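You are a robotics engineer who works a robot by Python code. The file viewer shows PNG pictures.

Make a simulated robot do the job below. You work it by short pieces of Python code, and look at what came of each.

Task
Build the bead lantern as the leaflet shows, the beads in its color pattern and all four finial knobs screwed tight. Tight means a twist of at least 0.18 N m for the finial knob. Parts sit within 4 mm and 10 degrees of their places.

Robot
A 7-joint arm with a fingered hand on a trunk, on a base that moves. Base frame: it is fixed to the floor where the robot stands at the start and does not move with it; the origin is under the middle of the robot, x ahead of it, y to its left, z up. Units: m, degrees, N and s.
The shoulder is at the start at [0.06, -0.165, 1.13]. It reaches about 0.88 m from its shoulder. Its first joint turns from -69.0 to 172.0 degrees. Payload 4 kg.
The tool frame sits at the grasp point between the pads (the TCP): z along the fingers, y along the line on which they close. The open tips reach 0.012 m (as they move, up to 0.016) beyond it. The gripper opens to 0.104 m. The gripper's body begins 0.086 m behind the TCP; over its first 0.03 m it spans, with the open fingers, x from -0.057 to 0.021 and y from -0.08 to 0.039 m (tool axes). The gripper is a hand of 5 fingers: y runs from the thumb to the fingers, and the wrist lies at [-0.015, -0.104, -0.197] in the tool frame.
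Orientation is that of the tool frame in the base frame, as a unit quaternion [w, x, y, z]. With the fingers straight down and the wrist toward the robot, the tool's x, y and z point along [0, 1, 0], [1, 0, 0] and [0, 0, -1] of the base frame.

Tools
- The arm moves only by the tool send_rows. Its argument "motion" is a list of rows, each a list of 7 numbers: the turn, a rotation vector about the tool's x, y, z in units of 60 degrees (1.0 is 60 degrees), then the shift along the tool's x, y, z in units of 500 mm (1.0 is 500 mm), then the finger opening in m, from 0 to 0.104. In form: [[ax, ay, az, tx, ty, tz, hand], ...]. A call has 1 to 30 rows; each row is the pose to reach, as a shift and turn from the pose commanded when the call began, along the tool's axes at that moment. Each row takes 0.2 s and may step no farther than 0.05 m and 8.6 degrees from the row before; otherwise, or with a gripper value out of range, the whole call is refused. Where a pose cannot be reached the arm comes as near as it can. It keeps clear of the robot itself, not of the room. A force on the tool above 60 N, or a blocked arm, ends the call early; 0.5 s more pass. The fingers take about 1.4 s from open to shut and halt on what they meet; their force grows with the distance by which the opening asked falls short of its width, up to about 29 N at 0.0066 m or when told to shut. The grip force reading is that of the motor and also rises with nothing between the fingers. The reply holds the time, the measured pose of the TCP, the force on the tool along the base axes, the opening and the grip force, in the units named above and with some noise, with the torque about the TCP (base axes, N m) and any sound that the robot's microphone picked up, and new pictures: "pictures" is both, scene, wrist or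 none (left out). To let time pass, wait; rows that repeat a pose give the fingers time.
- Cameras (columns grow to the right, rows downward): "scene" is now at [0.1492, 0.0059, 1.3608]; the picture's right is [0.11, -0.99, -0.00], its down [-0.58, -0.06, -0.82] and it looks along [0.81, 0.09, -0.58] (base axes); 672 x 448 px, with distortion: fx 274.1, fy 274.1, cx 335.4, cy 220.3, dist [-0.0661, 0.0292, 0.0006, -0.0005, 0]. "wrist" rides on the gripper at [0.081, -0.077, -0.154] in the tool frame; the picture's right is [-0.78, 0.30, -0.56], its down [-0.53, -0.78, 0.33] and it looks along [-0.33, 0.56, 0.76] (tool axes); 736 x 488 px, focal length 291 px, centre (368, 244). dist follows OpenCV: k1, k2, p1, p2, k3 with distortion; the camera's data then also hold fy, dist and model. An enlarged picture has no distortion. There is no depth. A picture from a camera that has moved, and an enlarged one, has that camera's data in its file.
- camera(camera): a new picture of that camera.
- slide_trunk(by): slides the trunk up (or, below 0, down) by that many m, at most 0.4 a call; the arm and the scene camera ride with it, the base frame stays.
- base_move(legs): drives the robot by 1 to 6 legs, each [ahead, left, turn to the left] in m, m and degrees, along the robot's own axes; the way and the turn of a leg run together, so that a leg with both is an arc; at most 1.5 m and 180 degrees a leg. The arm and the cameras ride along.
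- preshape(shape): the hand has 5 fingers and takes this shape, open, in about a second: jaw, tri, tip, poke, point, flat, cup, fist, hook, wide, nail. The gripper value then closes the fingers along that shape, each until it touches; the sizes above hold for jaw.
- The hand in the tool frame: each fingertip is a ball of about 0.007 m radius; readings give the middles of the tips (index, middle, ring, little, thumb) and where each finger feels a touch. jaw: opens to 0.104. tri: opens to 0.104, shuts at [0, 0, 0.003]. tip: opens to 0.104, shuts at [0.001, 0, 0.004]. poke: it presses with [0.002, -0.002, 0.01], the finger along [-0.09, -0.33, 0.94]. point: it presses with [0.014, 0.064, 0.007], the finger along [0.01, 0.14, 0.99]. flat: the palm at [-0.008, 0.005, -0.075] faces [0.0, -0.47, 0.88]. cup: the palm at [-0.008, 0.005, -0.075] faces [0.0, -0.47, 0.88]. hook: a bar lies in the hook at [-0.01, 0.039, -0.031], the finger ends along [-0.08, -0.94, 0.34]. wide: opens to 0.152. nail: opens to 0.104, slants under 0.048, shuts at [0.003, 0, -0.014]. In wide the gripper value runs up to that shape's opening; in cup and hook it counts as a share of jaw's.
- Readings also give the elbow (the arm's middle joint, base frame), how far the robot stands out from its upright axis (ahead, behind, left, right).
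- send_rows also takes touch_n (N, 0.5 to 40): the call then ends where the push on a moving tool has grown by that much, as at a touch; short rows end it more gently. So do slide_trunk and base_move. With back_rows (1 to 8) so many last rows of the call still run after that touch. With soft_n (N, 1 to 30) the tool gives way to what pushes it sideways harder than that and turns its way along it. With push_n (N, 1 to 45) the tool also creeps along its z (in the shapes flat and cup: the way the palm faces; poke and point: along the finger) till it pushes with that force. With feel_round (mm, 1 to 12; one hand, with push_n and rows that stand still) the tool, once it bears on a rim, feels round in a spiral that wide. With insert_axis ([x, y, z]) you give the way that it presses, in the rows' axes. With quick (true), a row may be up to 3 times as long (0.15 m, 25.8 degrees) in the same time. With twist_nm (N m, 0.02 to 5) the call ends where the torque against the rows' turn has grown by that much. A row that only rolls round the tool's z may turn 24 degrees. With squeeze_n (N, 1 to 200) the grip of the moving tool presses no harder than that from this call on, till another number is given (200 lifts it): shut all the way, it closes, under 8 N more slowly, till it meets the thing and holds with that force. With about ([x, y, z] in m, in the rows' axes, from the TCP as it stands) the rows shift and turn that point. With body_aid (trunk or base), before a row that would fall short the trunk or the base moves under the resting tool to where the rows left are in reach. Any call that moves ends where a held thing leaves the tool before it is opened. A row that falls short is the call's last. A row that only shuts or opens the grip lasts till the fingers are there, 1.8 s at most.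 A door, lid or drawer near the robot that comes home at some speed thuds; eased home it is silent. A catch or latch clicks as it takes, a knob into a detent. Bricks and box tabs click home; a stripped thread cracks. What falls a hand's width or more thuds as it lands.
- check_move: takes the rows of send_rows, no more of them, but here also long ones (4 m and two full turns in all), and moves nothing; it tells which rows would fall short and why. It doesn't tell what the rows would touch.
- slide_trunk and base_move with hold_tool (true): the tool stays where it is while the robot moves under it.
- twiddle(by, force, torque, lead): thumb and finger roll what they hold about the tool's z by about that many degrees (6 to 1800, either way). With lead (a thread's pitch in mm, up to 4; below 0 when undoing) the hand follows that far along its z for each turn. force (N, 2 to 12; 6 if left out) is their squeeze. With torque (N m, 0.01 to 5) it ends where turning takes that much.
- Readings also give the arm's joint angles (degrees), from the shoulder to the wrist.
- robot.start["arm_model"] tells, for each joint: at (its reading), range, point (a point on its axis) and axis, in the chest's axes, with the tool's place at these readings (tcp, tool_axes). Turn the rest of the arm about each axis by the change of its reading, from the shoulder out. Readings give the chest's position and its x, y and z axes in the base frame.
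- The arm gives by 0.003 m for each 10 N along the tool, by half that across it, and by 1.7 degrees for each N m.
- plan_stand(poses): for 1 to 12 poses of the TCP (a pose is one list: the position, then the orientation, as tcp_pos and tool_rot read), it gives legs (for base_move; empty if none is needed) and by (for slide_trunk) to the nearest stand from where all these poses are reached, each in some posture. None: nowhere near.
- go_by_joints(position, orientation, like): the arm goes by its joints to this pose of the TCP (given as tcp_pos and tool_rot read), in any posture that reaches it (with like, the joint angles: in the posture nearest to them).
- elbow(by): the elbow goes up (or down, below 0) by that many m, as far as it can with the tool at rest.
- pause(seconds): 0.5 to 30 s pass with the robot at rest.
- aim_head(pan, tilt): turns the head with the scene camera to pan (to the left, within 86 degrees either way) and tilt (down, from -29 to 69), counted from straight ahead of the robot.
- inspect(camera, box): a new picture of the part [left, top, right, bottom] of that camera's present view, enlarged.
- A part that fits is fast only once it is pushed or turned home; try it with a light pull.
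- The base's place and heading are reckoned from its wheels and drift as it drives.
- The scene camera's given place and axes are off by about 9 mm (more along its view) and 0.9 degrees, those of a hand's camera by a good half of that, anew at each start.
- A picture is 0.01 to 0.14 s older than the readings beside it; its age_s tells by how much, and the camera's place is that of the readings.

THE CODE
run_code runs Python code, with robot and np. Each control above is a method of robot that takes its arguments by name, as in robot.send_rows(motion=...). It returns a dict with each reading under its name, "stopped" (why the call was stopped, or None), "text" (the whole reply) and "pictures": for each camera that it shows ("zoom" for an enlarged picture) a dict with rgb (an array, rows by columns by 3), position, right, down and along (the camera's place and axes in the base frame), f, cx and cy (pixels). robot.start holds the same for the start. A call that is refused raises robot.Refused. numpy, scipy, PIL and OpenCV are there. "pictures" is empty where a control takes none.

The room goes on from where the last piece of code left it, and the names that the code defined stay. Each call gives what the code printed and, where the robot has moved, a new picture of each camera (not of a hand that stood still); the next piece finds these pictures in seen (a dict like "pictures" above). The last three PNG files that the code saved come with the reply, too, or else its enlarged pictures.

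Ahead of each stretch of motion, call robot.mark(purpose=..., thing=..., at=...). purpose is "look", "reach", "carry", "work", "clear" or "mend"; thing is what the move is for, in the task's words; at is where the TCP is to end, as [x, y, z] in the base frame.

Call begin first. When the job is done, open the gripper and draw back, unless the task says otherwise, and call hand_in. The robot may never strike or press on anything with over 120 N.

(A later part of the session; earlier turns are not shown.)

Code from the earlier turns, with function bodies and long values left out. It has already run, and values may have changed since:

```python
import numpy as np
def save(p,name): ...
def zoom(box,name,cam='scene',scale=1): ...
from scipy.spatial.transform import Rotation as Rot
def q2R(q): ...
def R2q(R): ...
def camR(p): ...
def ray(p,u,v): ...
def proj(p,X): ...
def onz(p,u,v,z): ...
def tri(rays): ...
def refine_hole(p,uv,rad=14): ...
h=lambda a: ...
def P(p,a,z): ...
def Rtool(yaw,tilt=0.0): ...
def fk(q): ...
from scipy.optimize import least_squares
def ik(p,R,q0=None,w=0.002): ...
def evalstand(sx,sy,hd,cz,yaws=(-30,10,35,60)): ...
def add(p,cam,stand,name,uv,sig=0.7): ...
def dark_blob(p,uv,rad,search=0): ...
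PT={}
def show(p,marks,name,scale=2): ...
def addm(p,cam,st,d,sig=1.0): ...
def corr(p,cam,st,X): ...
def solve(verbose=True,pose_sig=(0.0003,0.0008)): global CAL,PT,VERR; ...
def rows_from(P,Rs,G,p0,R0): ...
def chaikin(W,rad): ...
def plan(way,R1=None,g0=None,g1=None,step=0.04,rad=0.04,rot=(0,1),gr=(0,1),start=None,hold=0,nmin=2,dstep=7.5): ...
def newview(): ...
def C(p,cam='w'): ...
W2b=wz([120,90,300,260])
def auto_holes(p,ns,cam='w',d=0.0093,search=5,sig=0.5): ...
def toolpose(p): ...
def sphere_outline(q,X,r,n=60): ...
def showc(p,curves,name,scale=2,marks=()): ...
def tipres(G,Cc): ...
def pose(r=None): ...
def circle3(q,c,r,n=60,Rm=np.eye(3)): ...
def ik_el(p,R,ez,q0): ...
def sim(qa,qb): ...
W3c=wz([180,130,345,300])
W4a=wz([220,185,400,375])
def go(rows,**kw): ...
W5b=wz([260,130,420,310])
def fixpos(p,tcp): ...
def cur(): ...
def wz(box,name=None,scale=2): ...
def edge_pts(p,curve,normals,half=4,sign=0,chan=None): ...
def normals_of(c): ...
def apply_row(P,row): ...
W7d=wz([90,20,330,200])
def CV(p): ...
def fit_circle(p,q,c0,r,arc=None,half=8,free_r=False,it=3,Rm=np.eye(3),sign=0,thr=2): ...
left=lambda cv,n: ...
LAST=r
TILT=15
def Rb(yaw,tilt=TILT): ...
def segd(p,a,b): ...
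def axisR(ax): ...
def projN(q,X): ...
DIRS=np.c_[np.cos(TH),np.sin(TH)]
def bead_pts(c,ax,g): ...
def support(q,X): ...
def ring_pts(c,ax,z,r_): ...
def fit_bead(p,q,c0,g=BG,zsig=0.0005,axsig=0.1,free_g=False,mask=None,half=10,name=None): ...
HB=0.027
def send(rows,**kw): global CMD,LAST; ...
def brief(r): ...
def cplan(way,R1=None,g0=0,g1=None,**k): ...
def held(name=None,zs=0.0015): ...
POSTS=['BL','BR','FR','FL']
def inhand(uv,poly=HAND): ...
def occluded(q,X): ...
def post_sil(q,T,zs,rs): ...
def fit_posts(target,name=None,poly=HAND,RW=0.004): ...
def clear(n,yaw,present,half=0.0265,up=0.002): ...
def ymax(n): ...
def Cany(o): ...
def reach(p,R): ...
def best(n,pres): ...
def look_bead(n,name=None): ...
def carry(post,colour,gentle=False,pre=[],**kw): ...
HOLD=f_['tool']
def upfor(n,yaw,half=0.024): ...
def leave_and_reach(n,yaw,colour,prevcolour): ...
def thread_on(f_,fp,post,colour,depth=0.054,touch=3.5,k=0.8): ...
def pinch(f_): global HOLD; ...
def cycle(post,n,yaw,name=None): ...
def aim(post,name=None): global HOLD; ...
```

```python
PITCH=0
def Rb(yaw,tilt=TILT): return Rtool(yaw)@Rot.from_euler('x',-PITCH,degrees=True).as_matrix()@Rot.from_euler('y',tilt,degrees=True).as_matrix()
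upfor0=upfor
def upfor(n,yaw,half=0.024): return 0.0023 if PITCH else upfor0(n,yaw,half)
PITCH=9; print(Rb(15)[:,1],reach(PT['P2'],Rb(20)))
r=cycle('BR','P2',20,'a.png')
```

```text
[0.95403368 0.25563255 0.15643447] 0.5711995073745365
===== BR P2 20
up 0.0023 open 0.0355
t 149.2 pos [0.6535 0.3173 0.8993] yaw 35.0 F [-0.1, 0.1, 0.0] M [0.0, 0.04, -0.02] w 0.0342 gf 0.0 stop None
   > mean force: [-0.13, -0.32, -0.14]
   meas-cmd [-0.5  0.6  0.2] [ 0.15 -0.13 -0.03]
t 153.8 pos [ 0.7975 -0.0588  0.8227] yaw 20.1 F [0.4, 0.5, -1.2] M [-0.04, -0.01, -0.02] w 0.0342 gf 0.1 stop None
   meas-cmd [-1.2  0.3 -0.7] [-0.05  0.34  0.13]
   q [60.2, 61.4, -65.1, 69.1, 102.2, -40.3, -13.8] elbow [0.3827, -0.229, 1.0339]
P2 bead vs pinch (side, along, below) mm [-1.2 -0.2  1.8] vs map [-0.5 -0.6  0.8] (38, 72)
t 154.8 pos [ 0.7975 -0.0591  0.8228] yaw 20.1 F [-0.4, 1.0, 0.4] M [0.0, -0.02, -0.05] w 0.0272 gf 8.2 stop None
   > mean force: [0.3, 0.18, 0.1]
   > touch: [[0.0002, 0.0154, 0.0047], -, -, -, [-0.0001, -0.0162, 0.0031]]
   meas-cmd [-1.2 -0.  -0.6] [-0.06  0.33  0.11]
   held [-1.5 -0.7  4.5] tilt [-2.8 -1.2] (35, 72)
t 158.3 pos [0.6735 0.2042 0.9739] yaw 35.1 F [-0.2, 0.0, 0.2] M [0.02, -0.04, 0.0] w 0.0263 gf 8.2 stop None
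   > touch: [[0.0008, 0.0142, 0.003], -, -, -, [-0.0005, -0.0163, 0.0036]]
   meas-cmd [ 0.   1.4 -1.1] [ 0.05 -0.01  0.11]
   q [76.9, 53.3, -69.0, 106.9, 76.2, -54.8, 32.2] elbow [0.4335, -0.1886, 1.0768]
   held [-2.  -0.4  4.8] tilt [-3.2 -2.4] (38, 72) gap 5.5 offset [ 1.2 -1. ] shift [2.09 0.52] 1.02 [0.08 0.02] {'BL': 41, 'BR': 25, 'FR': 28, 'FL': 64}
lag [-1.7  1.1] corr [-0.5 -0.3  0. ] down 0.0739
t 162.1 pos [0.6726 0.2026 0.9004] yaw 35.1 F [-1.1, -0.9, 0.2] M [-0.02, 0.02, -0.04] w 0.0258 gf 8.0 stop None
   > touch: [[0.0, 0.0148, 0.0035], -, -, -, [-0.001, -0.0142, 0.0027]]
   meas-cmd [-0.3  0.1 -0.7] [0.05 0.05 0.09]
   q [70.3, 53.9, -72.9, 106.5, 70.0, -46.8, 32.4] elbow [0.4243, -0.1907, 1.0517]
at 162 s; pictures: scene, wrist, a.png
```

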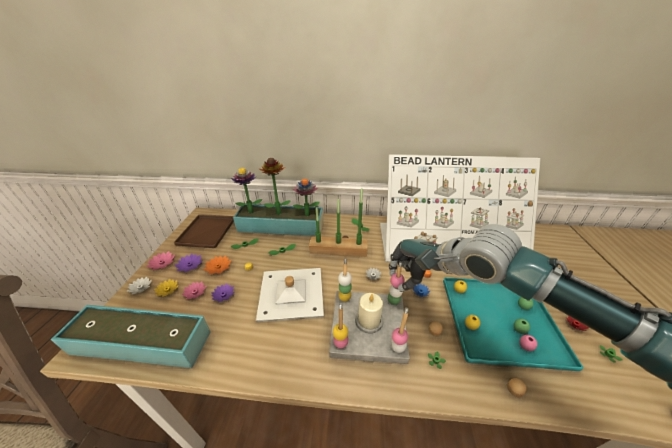

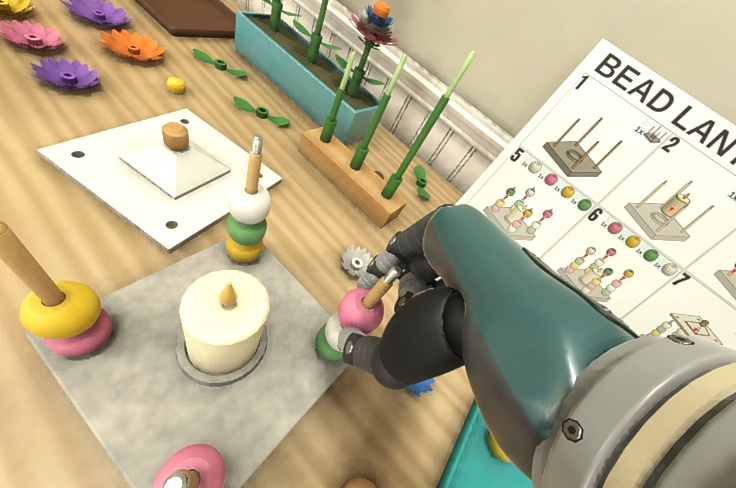

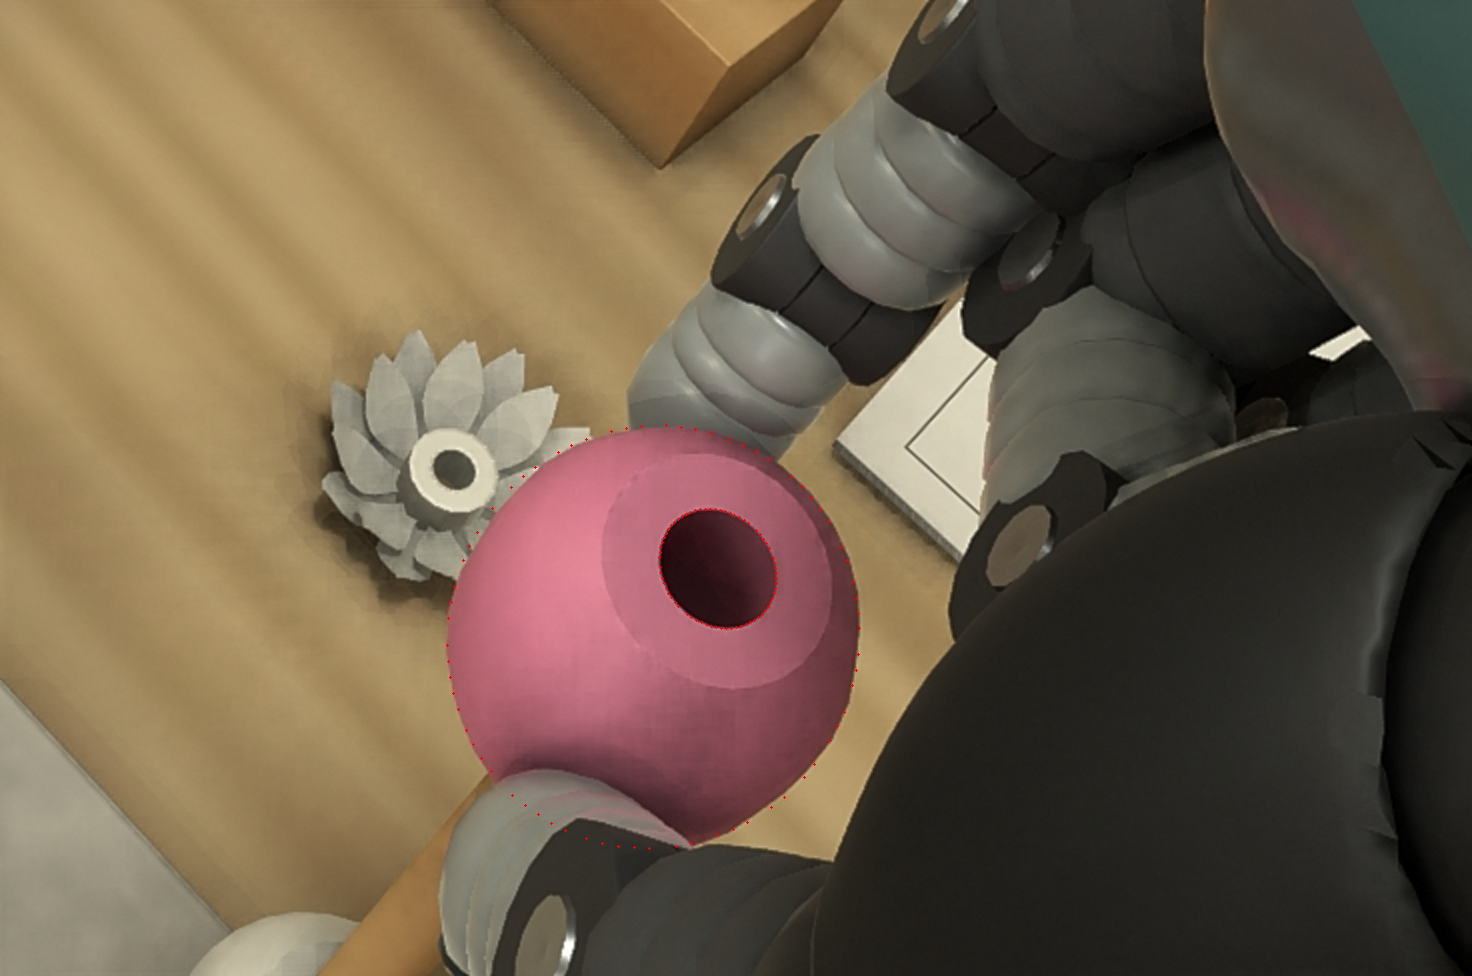

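```python
newview(); print(fit_posts('BR'))
def aim(post,name=None):
    global HOLD
    f_=held(name); HOLD=f_['tool'].copy(); fp=fit_posts(post)
    if fp['sd'].max()>0.4 or abs(fp['yaw'])>0.25 or np.abs(fp['shift']).max()>1.8:
        print('   weak post fit',fp['shift'],fp['yaw']); fp['shift']=np.array([-0.4,-0.1]); fp['T']=PT['t'+post]+np.r_[fp['shift']*1e-3,0]
    off=(fp['T'][:2]-f_['c'][:2])*1e3
    print('   held',(f_['tool']*1e3).round(1),'tilt',np.degrees(f_['ax']).round(1),f_['n'],'gap',round((f_['c'][2]-HB/2-fp['T'][2])*1e3,1),'offset',off.round(1),'shift',fp['shift'],fp['yaw'],fp['sd'],fp['cnt'])
    if f_['n'][0]<25 or f_['n'][1]<45 or np.abs(off).max()>5 or np.abs(f_['ax']).max()>0.1 or LAST['gripper_force']<2: raise RuntimeError('check aim')
    return f_,fp
PITCH=0
r=cycle('FR','Y2',35)
r=cycle('FL','G2',35,'a.png')
```

```text
{'T': array([0.67457962, 0.20246296, 0.94973315]), 'shift': array([1.18, 0.11]), 'yaw': np.float64(0.69), 'dr': np.float64(-0.04), 'sd': array([0.05, 0.03]), 'cnt': {'BL': 44, 'FR': 22, 'FL': 46}}
===== FR Y2 35
up 0.001 open 0.04
t 163.6 pos [0.6727 0.203  0.9003] yaw 35.1 F [-0.6, 0.7, -0.4] M [-0.02, 0.02, 0.01] w 0.0408 gf 0.0 stop None
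   > mean force: [-0.41, -0.26, 0.25]
   meas-cmd [-0.2  0.5 -0.7] [0.09 0.04 0.09]
t 166.6 pos [0.6672 0.0242 0.8206] yaw 35.1 F [1.0, -0.9, 0.7] M [-0.01, 0.0, -0.03] w 0.0408 gf 0.0 stop None
   meas-cmd [-0.4  0.2 -1.4] [0.11 0.15 0.07]
   q [61.5, 70.0, -72.6, 96.8, 95.6, -44.7, -1.9] elbow [0.3497, -0.2519, 1.0592]
Y2 bead vs pinch (side, along, below) mm [-1.3 -1.   0.5] vs map [-0.2 -1.1  0.1] (48, 72)
t 168.2 pos [0.6671 0.024  0.8208] yaw 35.0 F [0.3, -0.3, -0.3] M [-0.01, 0.03, -0.02] w 0.0248 gf 7.7 stop None
   > mean force: [-0.11, -0.19, -0.17]
   > touch: [[-0.0004, 0.0137, 0.0043], -, -, -, [-0.001, -0.0157, 0.0031]]
   meas-cmd [-0.5 -0.  -1.3] [0.1  0.16 0.03]
   held [-1.6 -0.9  3.8] tilt [-0.7 -0.7] (35, 72)
t 170.6 pos [0.5583 0.1828 0.9754] yaw 34.9 F [0.5, 1.3, 0.4] M [0.01, 0.01, 0.01] w 0.0245 gf 8.0 stop None
   > touch: [[-0.0006, 0.014, 0.0039], -, -, -, [-0.0013, -0.0159, 0.0037]]
   meas-cmd [-1.9  0.   1. ] [ 0.11  0.06 -0.06]
   q [80.4, 61.4, -69.7, 125.9, 79.4, -65.2, 45.5] elbow [0.3979, -0.2222, 1.0934]
   held [-2.  -1.1  3.8] tilt [-0.8 -0.5] (43, 72) gap 7.9 offset [ 0.9 -0.2] shift [-0.64 -0.23] 0.06 [0.04 0.05] {'BL': 39, 'FR': 8, 'FL': 70}
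lag [-0.9  0.5] corr [0.1 0.2 0. ] down 0.0746
t 174.9 pos [0.5595 0.1837 0.9001] yaw 35.0 F [0.4, 0.2, 0.7] M [-0.03, 0.0, -0.01] w 0.0261 gf 8.3 stop None
   > touch: [[0.0002, 0.0141, 0.0033], -, -, -, [-0.0011, -0.0162, 0.0022]]
   meas-cmd [-0.7  0.7  0.3] [ 0.11  0.07 -0.04]
   q [71.0, 62.1, -73.7, 126.0, 68.8, -57.3, 45.6] elbow [0.3911, -0.2255, 1.0676]
===== FL G2 35
up 0.001 open 0.04
t 176.5 pos [0.5593 0.1836 0.8997] yaw 35.0 F [-0.2, 0.2, 0.1] M [0.02, -0.02, 0.04] w 0.0396 gf 0.0 stop None
   > mean force: [0.14, -0.06, 0.17]
   meas-cmd [-0.8  0.6 -0.1] [ 0.1   0.08 -0.03]
t 180.4 pos [ 0.7573 -0.1069  0.8196] yaw 34.9 F [0.1, -0.5, 0.3] M [0.01, -0.01, -0.02] w 0.0399 gf 0.1 stop None
   meas-cmd [ 0.5 -0.3 -2.6] [ 0.13  0.06 -0.06]
   q [61.9, 60.7, -63.0, 58.1, 111.0, -61.1, -35.9] elbow [0.388, -0.2219, 1.0424]
G2 bead vs pinch (side, along, below) mm [ 0.2 -0.8 -0.7] vs map [ 0.  -0.3  0.1] (52, 72)
t 181.5 pos [ 0.7573 -0.1072  0.8197] yaw 34.9 F [-0.3, -0.2, 0.1] M [0.01, -0.02, 0.03] w 0.0265 gf 7.8 stop None
   > mean force: [-0.01, 0.28, 0.11]
   > touch: [[0.0013, 0.014, 0.0033], -, -, -, [0.0, -0.0159, 0.0021]]
   meas-cmd [ 0.5 -0.5 -2.4] [ 0.1   0.05 -0.07]
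   held [ 0.8 -1.5  2.2] tilt [-0.9 -0.9] (48, 72)
t 185.1 pos [0.5394 0.2966 0.9734] yaw 34.9 F [0.0, 0.0, 0.0] M [0.01, -0.02, 0.01] w 0.0254 gf 8.1 stop None
   > touch: [[0.0011, 0.0135, 0.0046], -, -, -, [0.0, -0.0162, 0.0011]]
   meas-cmd [-1.4  1.1  1.1] [ 0.07  0.21 -0.12]
   q [83.8, 41.4, -75.1, 123.4, 67.8, -70.1, 63.2] elbow [0.4744, -0.1307, 1.096]
   held [ 0.5 -1.   2.4] tilt [-0.4 -0.4] (45, 72) gap 7.9 offset [ 0.3 -1.5] shift [-0.3  0.1] -0.0 [0.24 0.06] {'FR': 35, 'FL': 10}
lag [-0.8  1.3] corr [-0.4 -0.4  0. ] down 0.0745
t 188.7 pos [0.5389 0.2948 0.8964] yaw 34.9 F [0.1, -0.6, 0.4] M [-0.03, 0.0, -0.01] w 0.0255 gf 7.3 stop None
   > touch: [[0.0007, 0.0135, 0.0035], -, -, -, [-0.0006, -0.016, 0.0018]]
   meas-cmd [-1.6 -0.2 -1.3] [ 0.09  0.05 -0.07]
   q [74.6, 42.5, -79.4, 123.6, 56.5, -64.4, 63.6] elbow [0.4648, -0.1365, 1.0514]
at 189 s; pictures: scene, wrist, a.png
```

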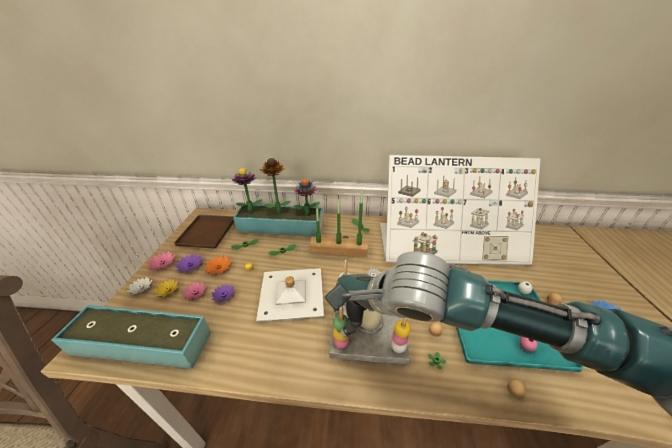

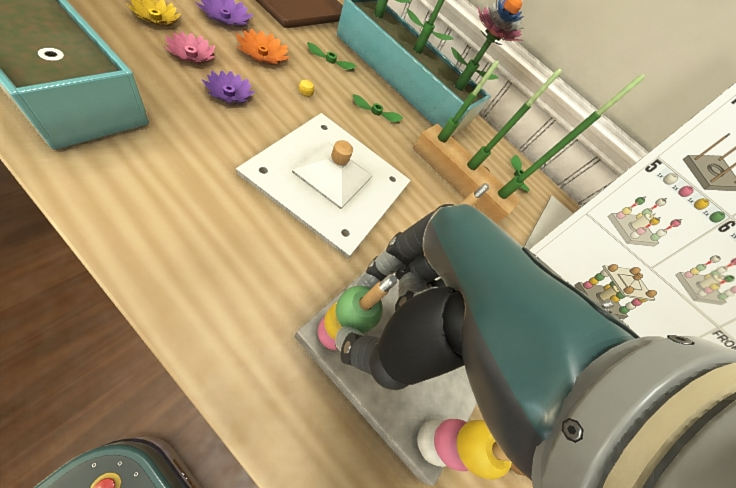

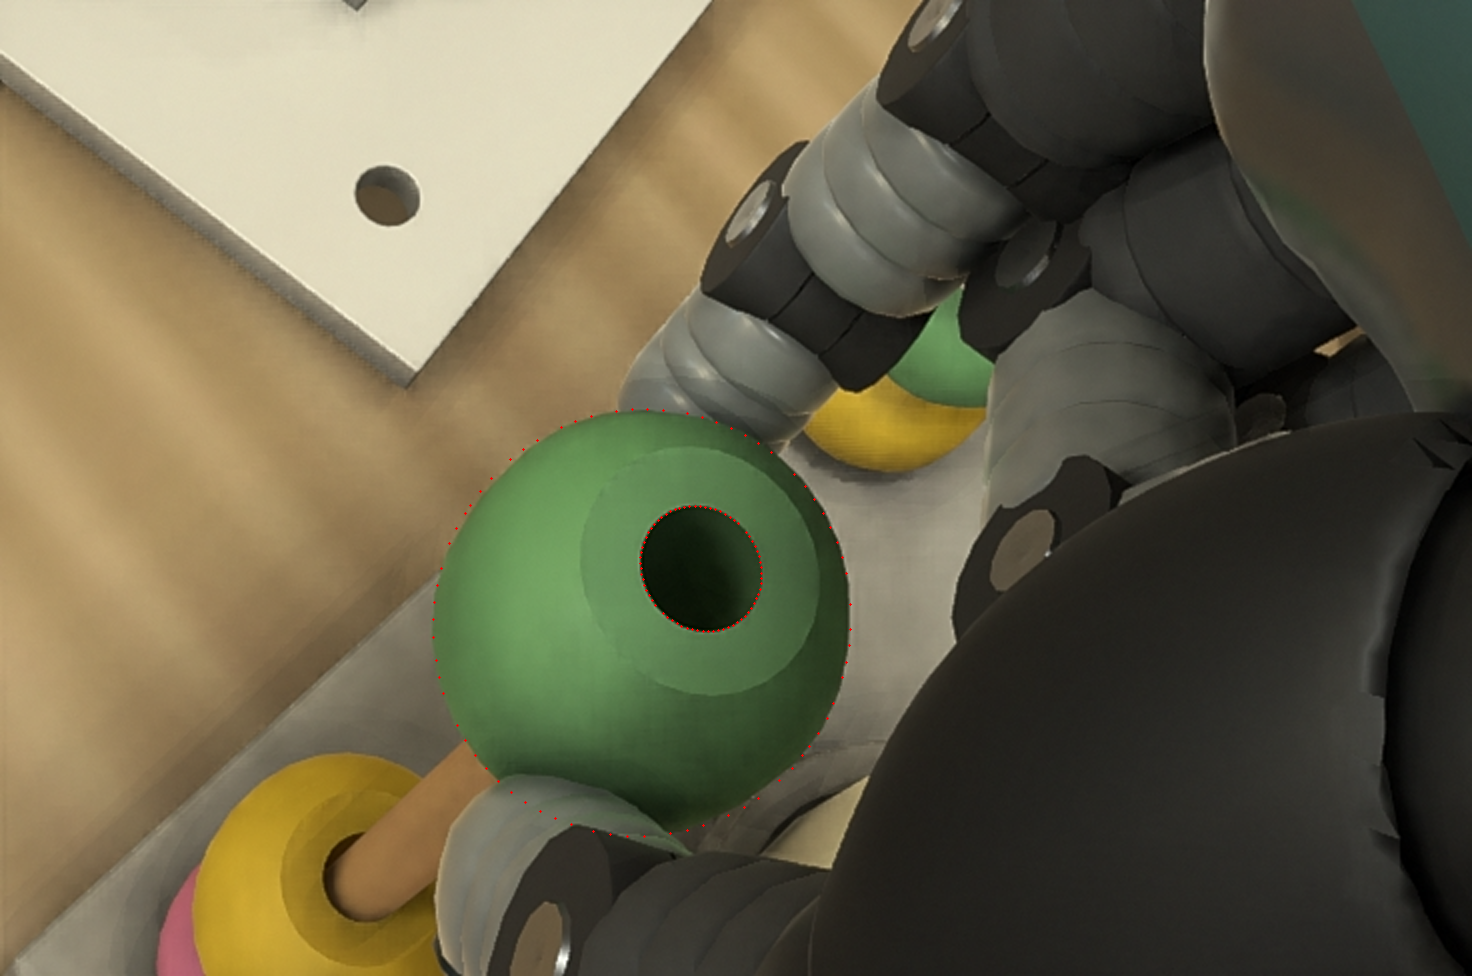

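```python
r=cycle('BL','P4',55)
r=cycle('BR','Y1',50,'a.png')
```

```text
===== BL P4 55
up 0.001 open 0.04
t 190.5 pos [0.5389 0.2947 0.8966] yaw 34.9 F [0.0, 0.4, 0.2] M [0.01, 0.02, -0.01] w 0.0393 gf 0.1 stop None
   > mean force: [-0.07, 0.0, -0.26]
   meas-cmd [-1.6 -0.3 -1.2] [ 0.06  0.03 -0.09]
t 194.5 pos [ 0.6432 -0.0855  0.8209] yaw 54.8 F [0.8, -0.1, 0.5] M [0.0, 0.01, -0.02] w 0.0393 gf 0.0 stop None
   meas-cmd [-1.6 -1.7 -1.3] [ 0.23  0.17 -0.17]
   q [59.1, 74.5, -69.4, 81.0, 121.4, -62.2, -47.5] elbow [0.3249, -0.267, 1.0704]
P4 bead vs pinch (side, along, below) mm [-0.3 -0.4  0.6] vs map [-1.3 -1.8  0.2] (50, 72)
t 195.7 pos [ 0.6454 -0.084   0.8219] yaw 54.8 F [-0.3, -0.5, -0.7] M [-0.02, 0.02, -0.01] w 0.0266 gf 8.4 stop None
   > mean force: [-0.15, -0.04, -0.11]
   > touch: [[0.0002, 0.0135, 0.004], -, -, -, [0.0, -0.0172, 0.003]]
   meas-cmd [ 0.7 -0.2 -0.3] [ 0.22  0.14 -0.17]
   held [-0.4 -1.5  4. ] tilt [-1.5 -1.7] (43, 72)
t 199.1 pos [0.6548 0.3161 0.9723] yaw 35.0 F [0.1, 0.2, 0.2] M [0.02, -0.01, 0.03] w 0.0265 gf 7.5 stop None
   > touch: [[-0.0006, 0.0139, 0.0042], -, -, -, [-0.0006, -0.0158, 0.0031]]
   meas-cmd [ 0.3 -0.8 -2.1] [ 0.02 -0.27  0.02]
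   q [87.1, 34.5, -77.8, 98.7, 75.1, -63.5, 45.5] elbow [0.4915, -0.0932, 1.1014]
   held [-0.3 -1.4  3.8] tilt [-1.5 -0.6] (41, 72) gap 5.2 offset [-0.4  0.4] shift [0.31 0.01] 0.02 [0.23 0.07] {'BR': 35, 'FL': 36}
lag [ 0.3 -0.5] corr [-0.4 -0.1  0. ] down 0.0503
t 201.7 pos [0.6545 0.317  0.9229] yaw 35.0 F [-0.3, 0.5, -0.2] M [0.02, -0.02, 0.0] w 0.0265 gf 7.9 stop None
   > touch: [[0.0005, 0.014, 0.0039], -, -, -, [-0.0004, -0.0171, 0.0028]]
   meas-cmd [ 0.4  0.1 -1.1] [ 0.09 -0.05 -0.02]
   q [82.0, 34.9, -79.6, 99.3, 70.0, -59.5, 46.2] elbow [0.4901, -0.0944, 1.075]
===== BR Y1 50
up 0.001 open 0.04
t 203.3 pos [0.6545 0.3169 0.9232] yaw 35.0 F [0.3, -0.7, -0.2] M [-0.01, -0.02, 0.02] w 0.0403 gf 0.2 stop None
   > mean force: [-0.07, 0.04, 0.12]
   meas-cmd [ 0.4  0.1 -0.9] [ 0.1  -0.07 -0.03]
t 206.9 pos [0.7704 0.0439 0.8206] yaw 50.2 F [0.0, -0.4, 0.0] M [-0.01, 0.03, 0.0] w 0.0406 gf 0.0 stop None
   meas-cmd [ 0.5  0.9 -1.5] [0.13 0.   0.21]
   q [67.2, 47.3, -66.3, 59.5, 106.5, -64.0, -34.6] elbow [0.4408, -0.1647, 1.0256]
Y1 bead vs pinch (side, along, below) mm [-0.  -1.   0.3] vs map [0.2 0.4 0.2] (49, 72)
t 208.5 pos [0.7703 0.0443 0.8203] yaw 50.2 F [-0.3, 0.1, 0.6] M [0.02, -0.01, -0.02] w 0.0281 gf 7.7 stop None
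   > mean force: [0.07, 0.2, 0.13]
   > touch: [[0.0001, 0.0139, 0.004], -, -, -, [0.0001, -0.0166, 0.0006]]
   meas-cmd [ 0.4  1.3 -1.8] [0.13 0.03 0.2 ]
   held [ 0.1 -1.   2.3] tilt [-0.3 -0.1] (41, 72)
t 211.1 pos [0.6752 0.2035 0.9724] yaw 35.1 F [0.1, -0.5, 0.0] M [0.03, 0.0, 0.0] w 0.027 gf 7.8 stop None
   > touch: [[-0.0004, 0.0137, 0.0042], -, -, -, [-0.0002, -0.0159, 0.0023]]
   meas-cmd [ 0.3  0.9 -0. ] [ 0.1  -0.13  0.13]
   q [82.7, 49.4, -73.0, 100.6, 82.9, -62.6, 30.4] elbow [0.4488, -0.1689, 1.0918]
   held [-0.1 -0.9  2.7] tilt [-0.5 -0.2] (41, 72) gap 6.6 offset [-1.3 -1. ] shift [-0.58  0.14] 0.01 [0.06 0.09] {'BL': 15, 'FR': 36, 'FL': 43}
lag [1.2 1. ] corr [-0.4 -0.2  0. ] down 0.0499
t 213.8 pos [0.6745 0.2024 0.9213] yaw 35.1 F [0.0, 0.8, 0.9] M [0.0, -0.02, -0.02] w 0.0268 gf 8.5 stop None
   > touch: [[0.0004, 0.014, 0.0038], -, -, -, [-0.0004, -0.0162, 0.0025]]
   meas-cmd [ 0.1  0.  -1.3] [ 0.12 -0.21  0.07]
   q [77.2, 50.1, -74.4, 101.3, 78.9, -57.7, 30.1] elbow [0.4451, -0.1739, 1.072]
at 214 s; pictures: scene, wrist, a.png
```

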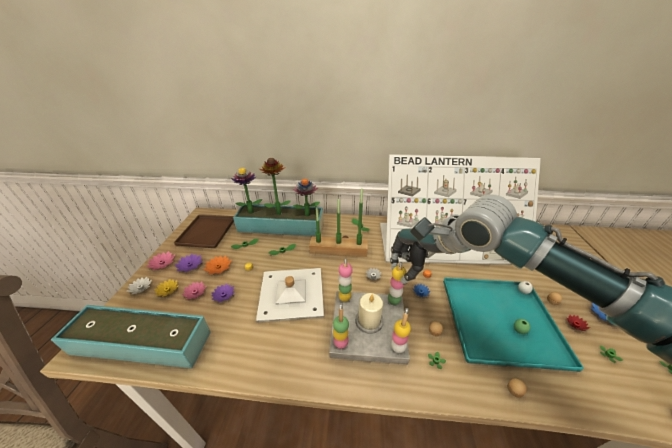

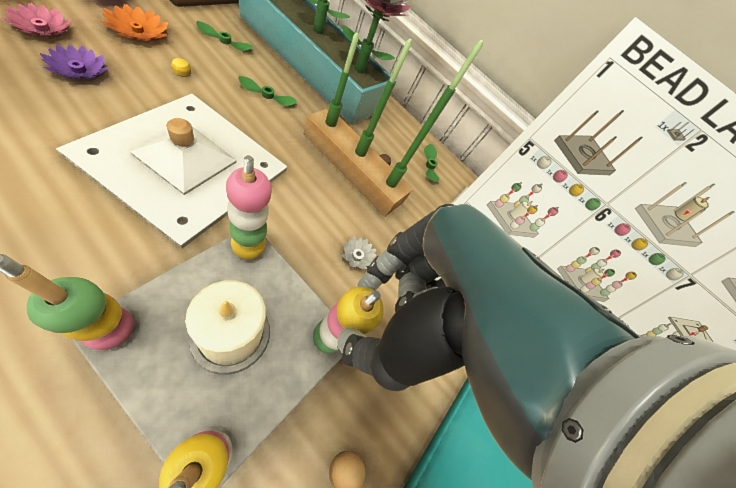

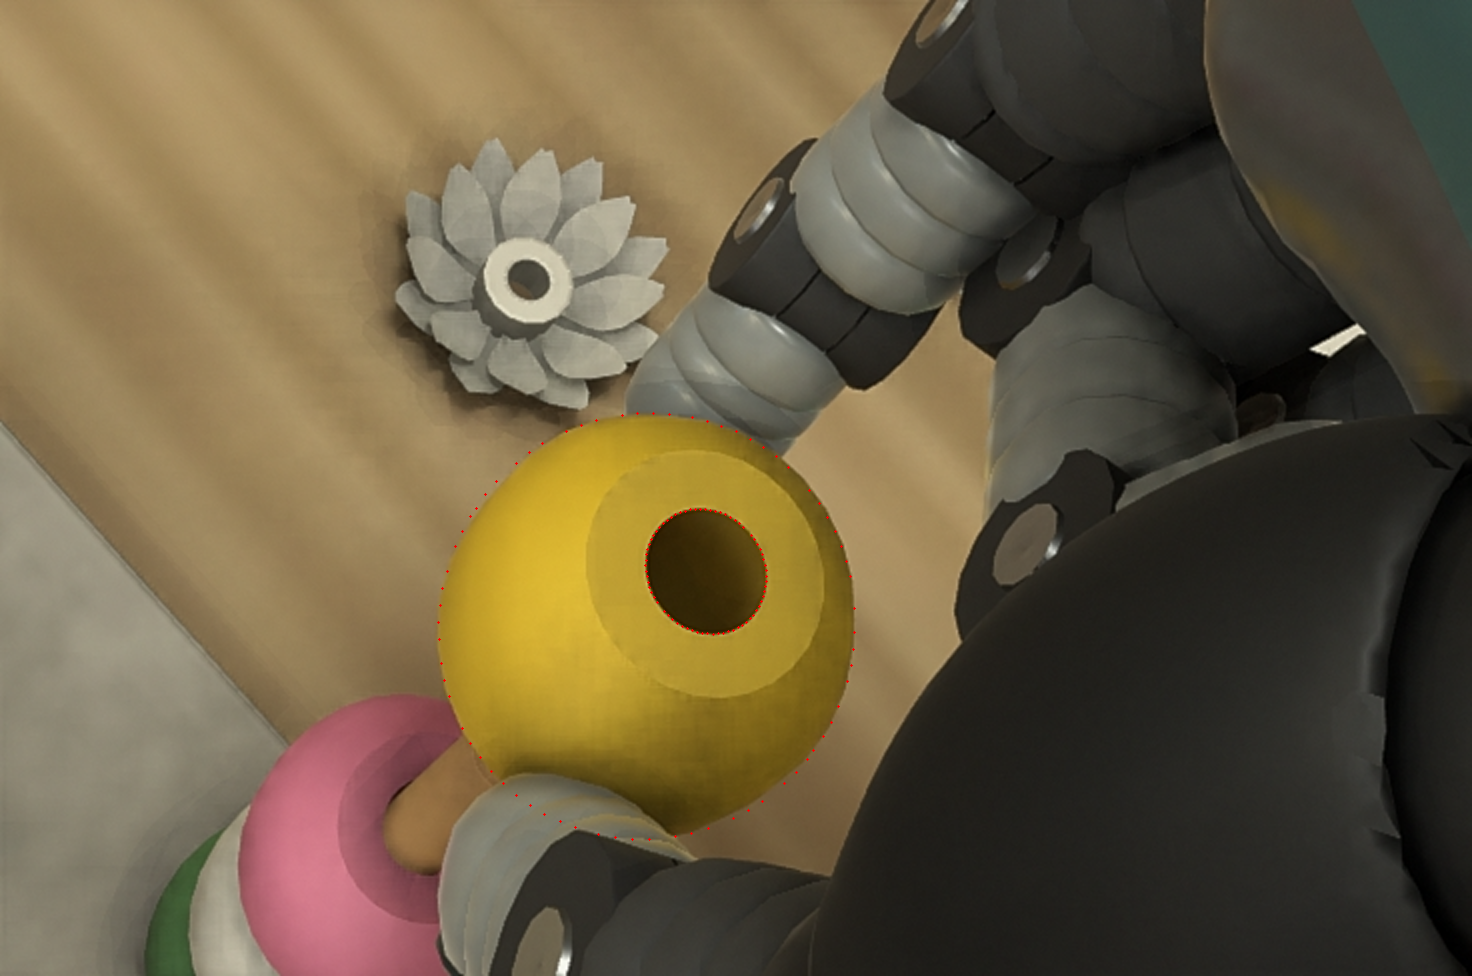

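```python
r=cycle('FR','G3',35)
PITCH=9
r=cycle('FL','W1',15,'a.png')
```

```text
===== FR G3 35
up 0.001 open 0.04
t 215.3 pos [0.6746 0.2022 0.9217] yaw 35.1 F [0.3, 0.3, 0.4] M [-0.01, 0.01, 0.03] w 0.0399 gf 0.2 stop None
   > mean force: [0.06, 0.04, -0.01]
   meas-cmd [ 0.2 -0.2 -0.9] [ 0.13 -0.24  0.05]
t 218.9 pos [ 0.6852 -0.0806  0.8202] yaw 35.1 F [0.3, 0.3, -0.2] M [0.0, 0.0, -0.01] w 0.0398 gf 0.0 stop None
   meas-cmd [ 0.5  0.5 -1.9] [ 0.12 -0.1   0.1 ]
   q [62.2, 74.6, -73.0, 83.2, 113.5, -49.6, -25.9] elbow [0.3278, -0.2694, 1.0727]
G3 bead vs pinch (side, along, below) mm [-0.3 -0.4 -0.3] vs map [0.6 0.3 0.5] (48, 72)
t 220.0 pos [ 0.6853 -0.0805  0.8205] yaw 35.1 F [-0.3, -0.5, 0.5] M [0.01, -0.01, -0.02] w 0.0279 gf 8.8 stop None
   > mean force: [-0.03, 0.18, -0.01]
   > touch: [[0.0012, 0.0138, 0.0036], -, -, -, [-0.0011, -0.0162, 0.0037]]
   meas-cmd [ 0.6  0.6 -1.6] [ 0.12 -0.12  0.11]
   held [-0.3 -1.8  2.9] tilt [-1.3 -1. ] (44, 72)
t 222.9 pos [0.5612 0.1818 0.9736] yaw 35.1 F [-0.3, -0.2, -0.6] M [-0.02, 0.0, -0.04] w 0.0256 gf 7.6 stop None
   > touch: [[0.001, 0.0138, 0.0043], -, -, -, [0.0005, -0.0156, 0.0028]]
   meas-cmd [-0.3 -0.6  0.5] [ 0.03 -0.18  0.09]
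   q [77.7, 61.4, -68.2, 125.6, 78.2, -64.9, 44.4] elbow [0.3977, -0.2194, 1.0901]
   weak post fit [-0.45  0.32] 0.01
   held [ 0.  -0.7  3.7] tilt [-0.9 -0.8] (40, 72) gap 6.8 offset [-1.  -0.9] shift [-0.4 -0.1] 0.01 [0.06 0.42] {'BL': 12, 'FL': 43}
lag [ 0.4 -0.2] corr [-0.8 -1.1  0. ] down 0.0497
t 225.5 pos [0.5593 0.1802 0.9219] yaw 35.2 F [1.3, -0.5, -0.2] M [0.02, 0.0, -0.01] w 0.0254 gf 7.7 stop None
   > touch: [[0.0006, 0.0135, 0.0041], -, -, -, [-0.0002, -0.016, 0.0027]]
   meas-cmd [-1.4 -1.1 -1.5] [ 0.03 -0.14  0.16]
   q [71.2, 62.3, -70.9, 126.4, 71.2, -59.5, 44.6] elbow [0.3911, -0.226, 1.0759]
===== FL W1 15
up 0.0023 open 0.0355
t 227.1 pos [0.5593 0.1802 0.9222] yaw 35.1 F [-0.7, 0.1, -0.2] M [-0.01, 0.01, 0.0] w 0.0348 gf 0.1 stop None
   > mean force: [0.06, -0.08, 0.02]
   meas-cmd [-1.4 -1.2 -1.2] [ 0.04 -0.2   0.15]
t 230.9 pos [ 0.8101 -0.1183  0.8209] yaw 15.4 F [0.0, 0.1, -0.8] M [-0.02, -0.02, -0.03] w 0.0348 gf 0.1 stop None
   meas-cmd [ 1.   0.7 -2.5] [ 0.05 -0.    0.38]
   q [58.3, 61.6, -61.8, 60.8, 106.4, -41.2, -20.2] elbow [0.3806, -0.2253, 1.0359]
W1 bead vs pinch (side, along, below) mm [-1.  -1.1  0.5] vs map [ 0.6 -0.2  0.1] (34, 72)
t 232.2 pos [ 0.8102 -0.1182  0.8208] yaw 15.3 F [1.2, -0.4, -0.5] M [0.0, -0.04, -0.01] w 0.0296 gf 8.1 stop None
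   > mean force: [0.42, 0.17, 0.06]
   > touch: [[0.0009, 0.0152, 0.0045], -, -, -, [0.0, -0.0147, 0.0028]]
   meas-cmd [ 1.2  0.8 -2.6] [0.05 0.02 0.35]
   held [-0.2 -0.3  2.9] tilt [-0.2 -0.6] (38, 72)
t 236.5 pos [0.5378 0.2929 0.9734] yaw 34.8 F [-0.2, 0.6, -0.3] M [0.01, -0.02, -0.01] w 0.0281 gf 8.2 stop None
   > touch: [[0.0014, 0.0147, 0.0033], -, -, -, [0.0019, -0.0148, 0.0031]]
   meas-cmd [-1.3 -2.3  0.2] [ 0.26  0.03 -0.12]
   q [77.9, 44.7, -71.7, 129.8, 56.5, -67.1, 65.5] elbow [0.462, -0.1476, 1.072]
   weak post fit [ 0.01 -0.4 ] -0.0
   held [ 0.1 -0.5  3.3] tilt [-1.1 -2. ] (34, 72) gap 6.9 offset [1.  1.6] shift [-0.4 -0.1] -0.0 [1.69 1.15] {'FR': 16}
lag [-0.6 -1.9] corr [ 0.4 -0.2  0. ] down 0.0501
t 239.0 pos [0.5395 0.2938 0.9235] yaw 34.8 F [-0.1, 0.5, 0.4] M [0.02, 0.0, -0.03] w 0.0279 gf 7.8 stop None
   > touch: [[0.0009, 0.0143, 0.0032], -, -, -, [0.0012, -0.0147, 0.0033]]
   meas-cmd [ 0.1 -1.3  0.4] [ 0.17  0.09 -0.19]
   q [71.2, 45.2, -74.7, 129.5, 48.1, -63.4, 65.7] elbow [0.4552, -0.1501, 1.0423]
at 239 s; pictures: scene, wrist, a.png
```

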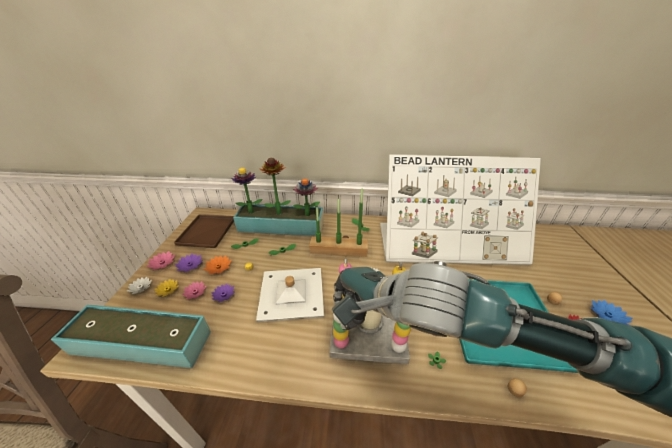

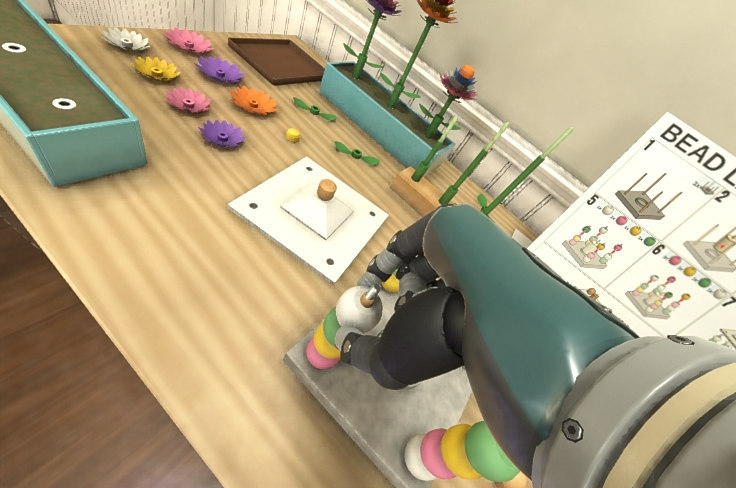

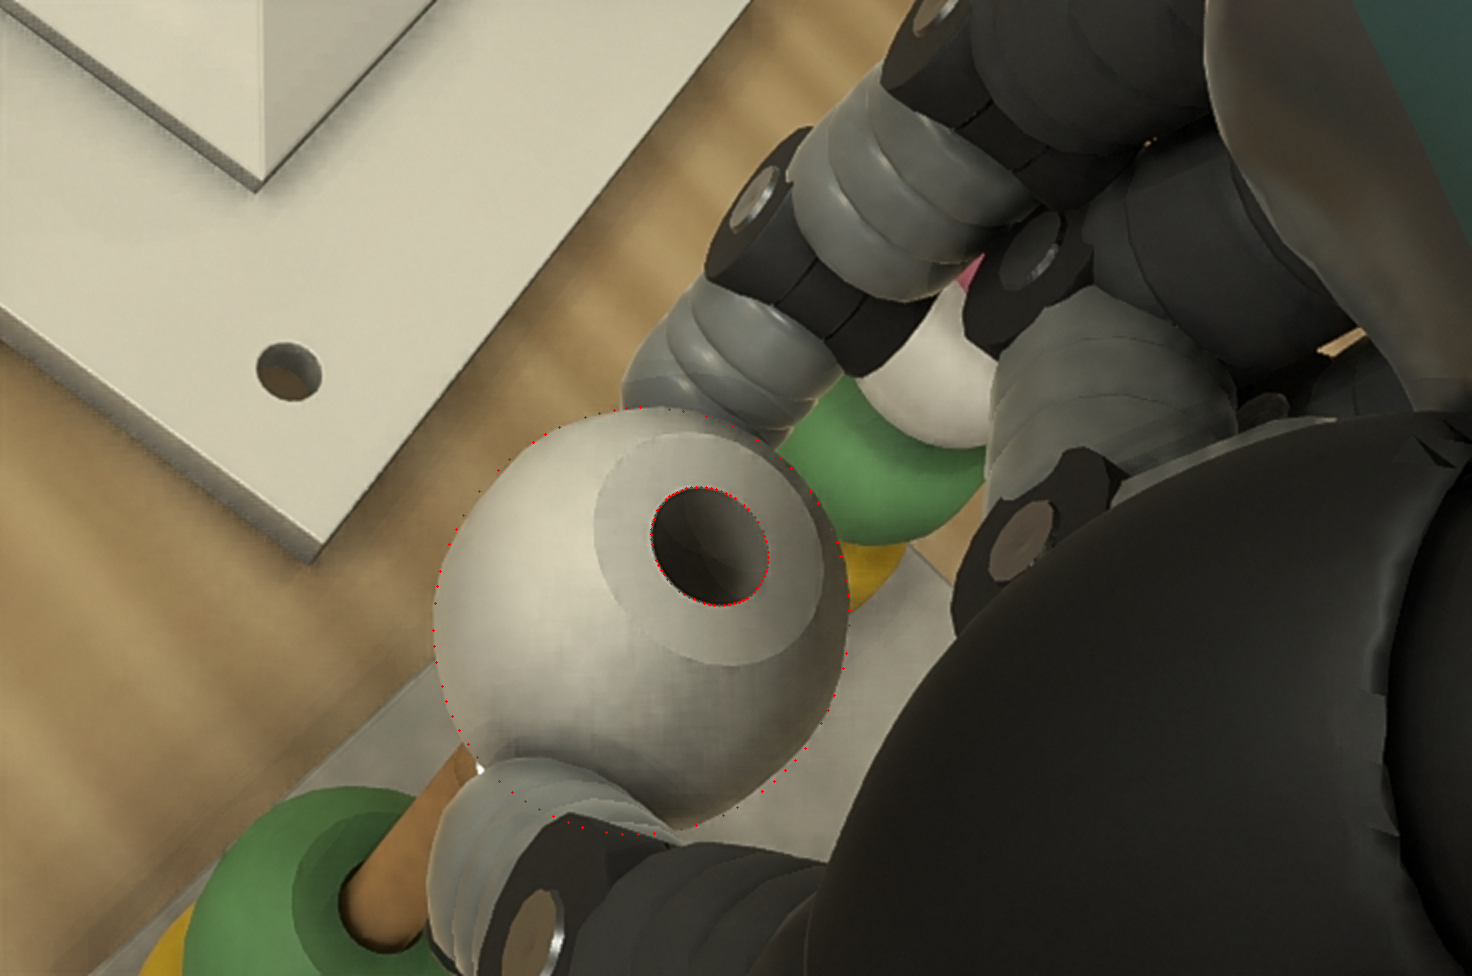

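```python
PITCH=0
H4=np.array([PT['h'+k] for k in POSTS]); RC=H4.mean(0); T4=np.array([PT['t'+k] for k in POSTS]); TC=T4.mean(0)
ang=lambda Q:np.degrees(np.arctan2(*((Q[0]-Q[3]+Q[1]-Q[2])[1::-1])))
print('roof',RC,ang(H4),np.linalg.norm(H4[0]-H4[1]),'posts',TC,ang(T4),np.linalg.norm(T4[0]-T4[1]))
def cyl_pts(c,r_,z0,z1,ch=0.002): return np.concatenate([np.c_[c[:2]+rr*DIRS,np.full(72,z)] for rr,z in ((r_,z0),(r_,z1-ch),(r_-ch,z1))])
def fit_support(views,model,x0,sig,halves=(8,4,3),thr=4):
    x=np.array(x0,float)
    for hf in halves:
        D=[]
        for p,q in views:
            uv,h_=support(q,model(x)); e=edge_pts(p,uv,DIRS,hf); ok=np.isfinite(e[:,0])&(e[:,1]>thr); D.append((q,ok,h_+np.nan_to_num(e[:,0])))
        f=lambda y:np.r_[np.concatenate([(support(q,model(y))[1]-h_)[ok]/0.5 for q,ok,h_ in D]),(y-x0)/np.array(sig)]
        s=least_squares(f,x,loss='cauchy',x_scale=1e-4); x=s.x
    return x,int((np.abs(s.fun)<2).sum()),len(s.fun)
views=[(p,CV(p)) for p in (W2b,W3c,W4a,W5b,W7d)]
x,a,b=fit_support(views,lambda x:cyl_pts(x[:2],x[2],x[3],x[4]),[RC[0],RC[1],0.011,0.826,0.846],[0.002,0.002,0.003,0.01,0.01],halves=(14,8,4,3)); print(x,a,b)
for p,nm in ((W5b,'a.png'),(W7d,'b.png')):
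    q=CV(p); showc(p,[support(q,cyl_pts(x[:2],x[2],x[3],x[4]))[0]]+[circle3(q,h_,0.005) for h_ in H4],nm)
RK=x
```

```text
roof [0.64861765 0.45484701 0.80682667] 21.072393650748854 0.11594047570233036 posts [0.60598719 0.24889641 0.94980885] 10.377262864645564 0.11585525092337377
[0.64879319 0.45493616 0.0107705  0.8336558  0.85505379] 314 365
at 239 s; pictures: a.png, b.png
```

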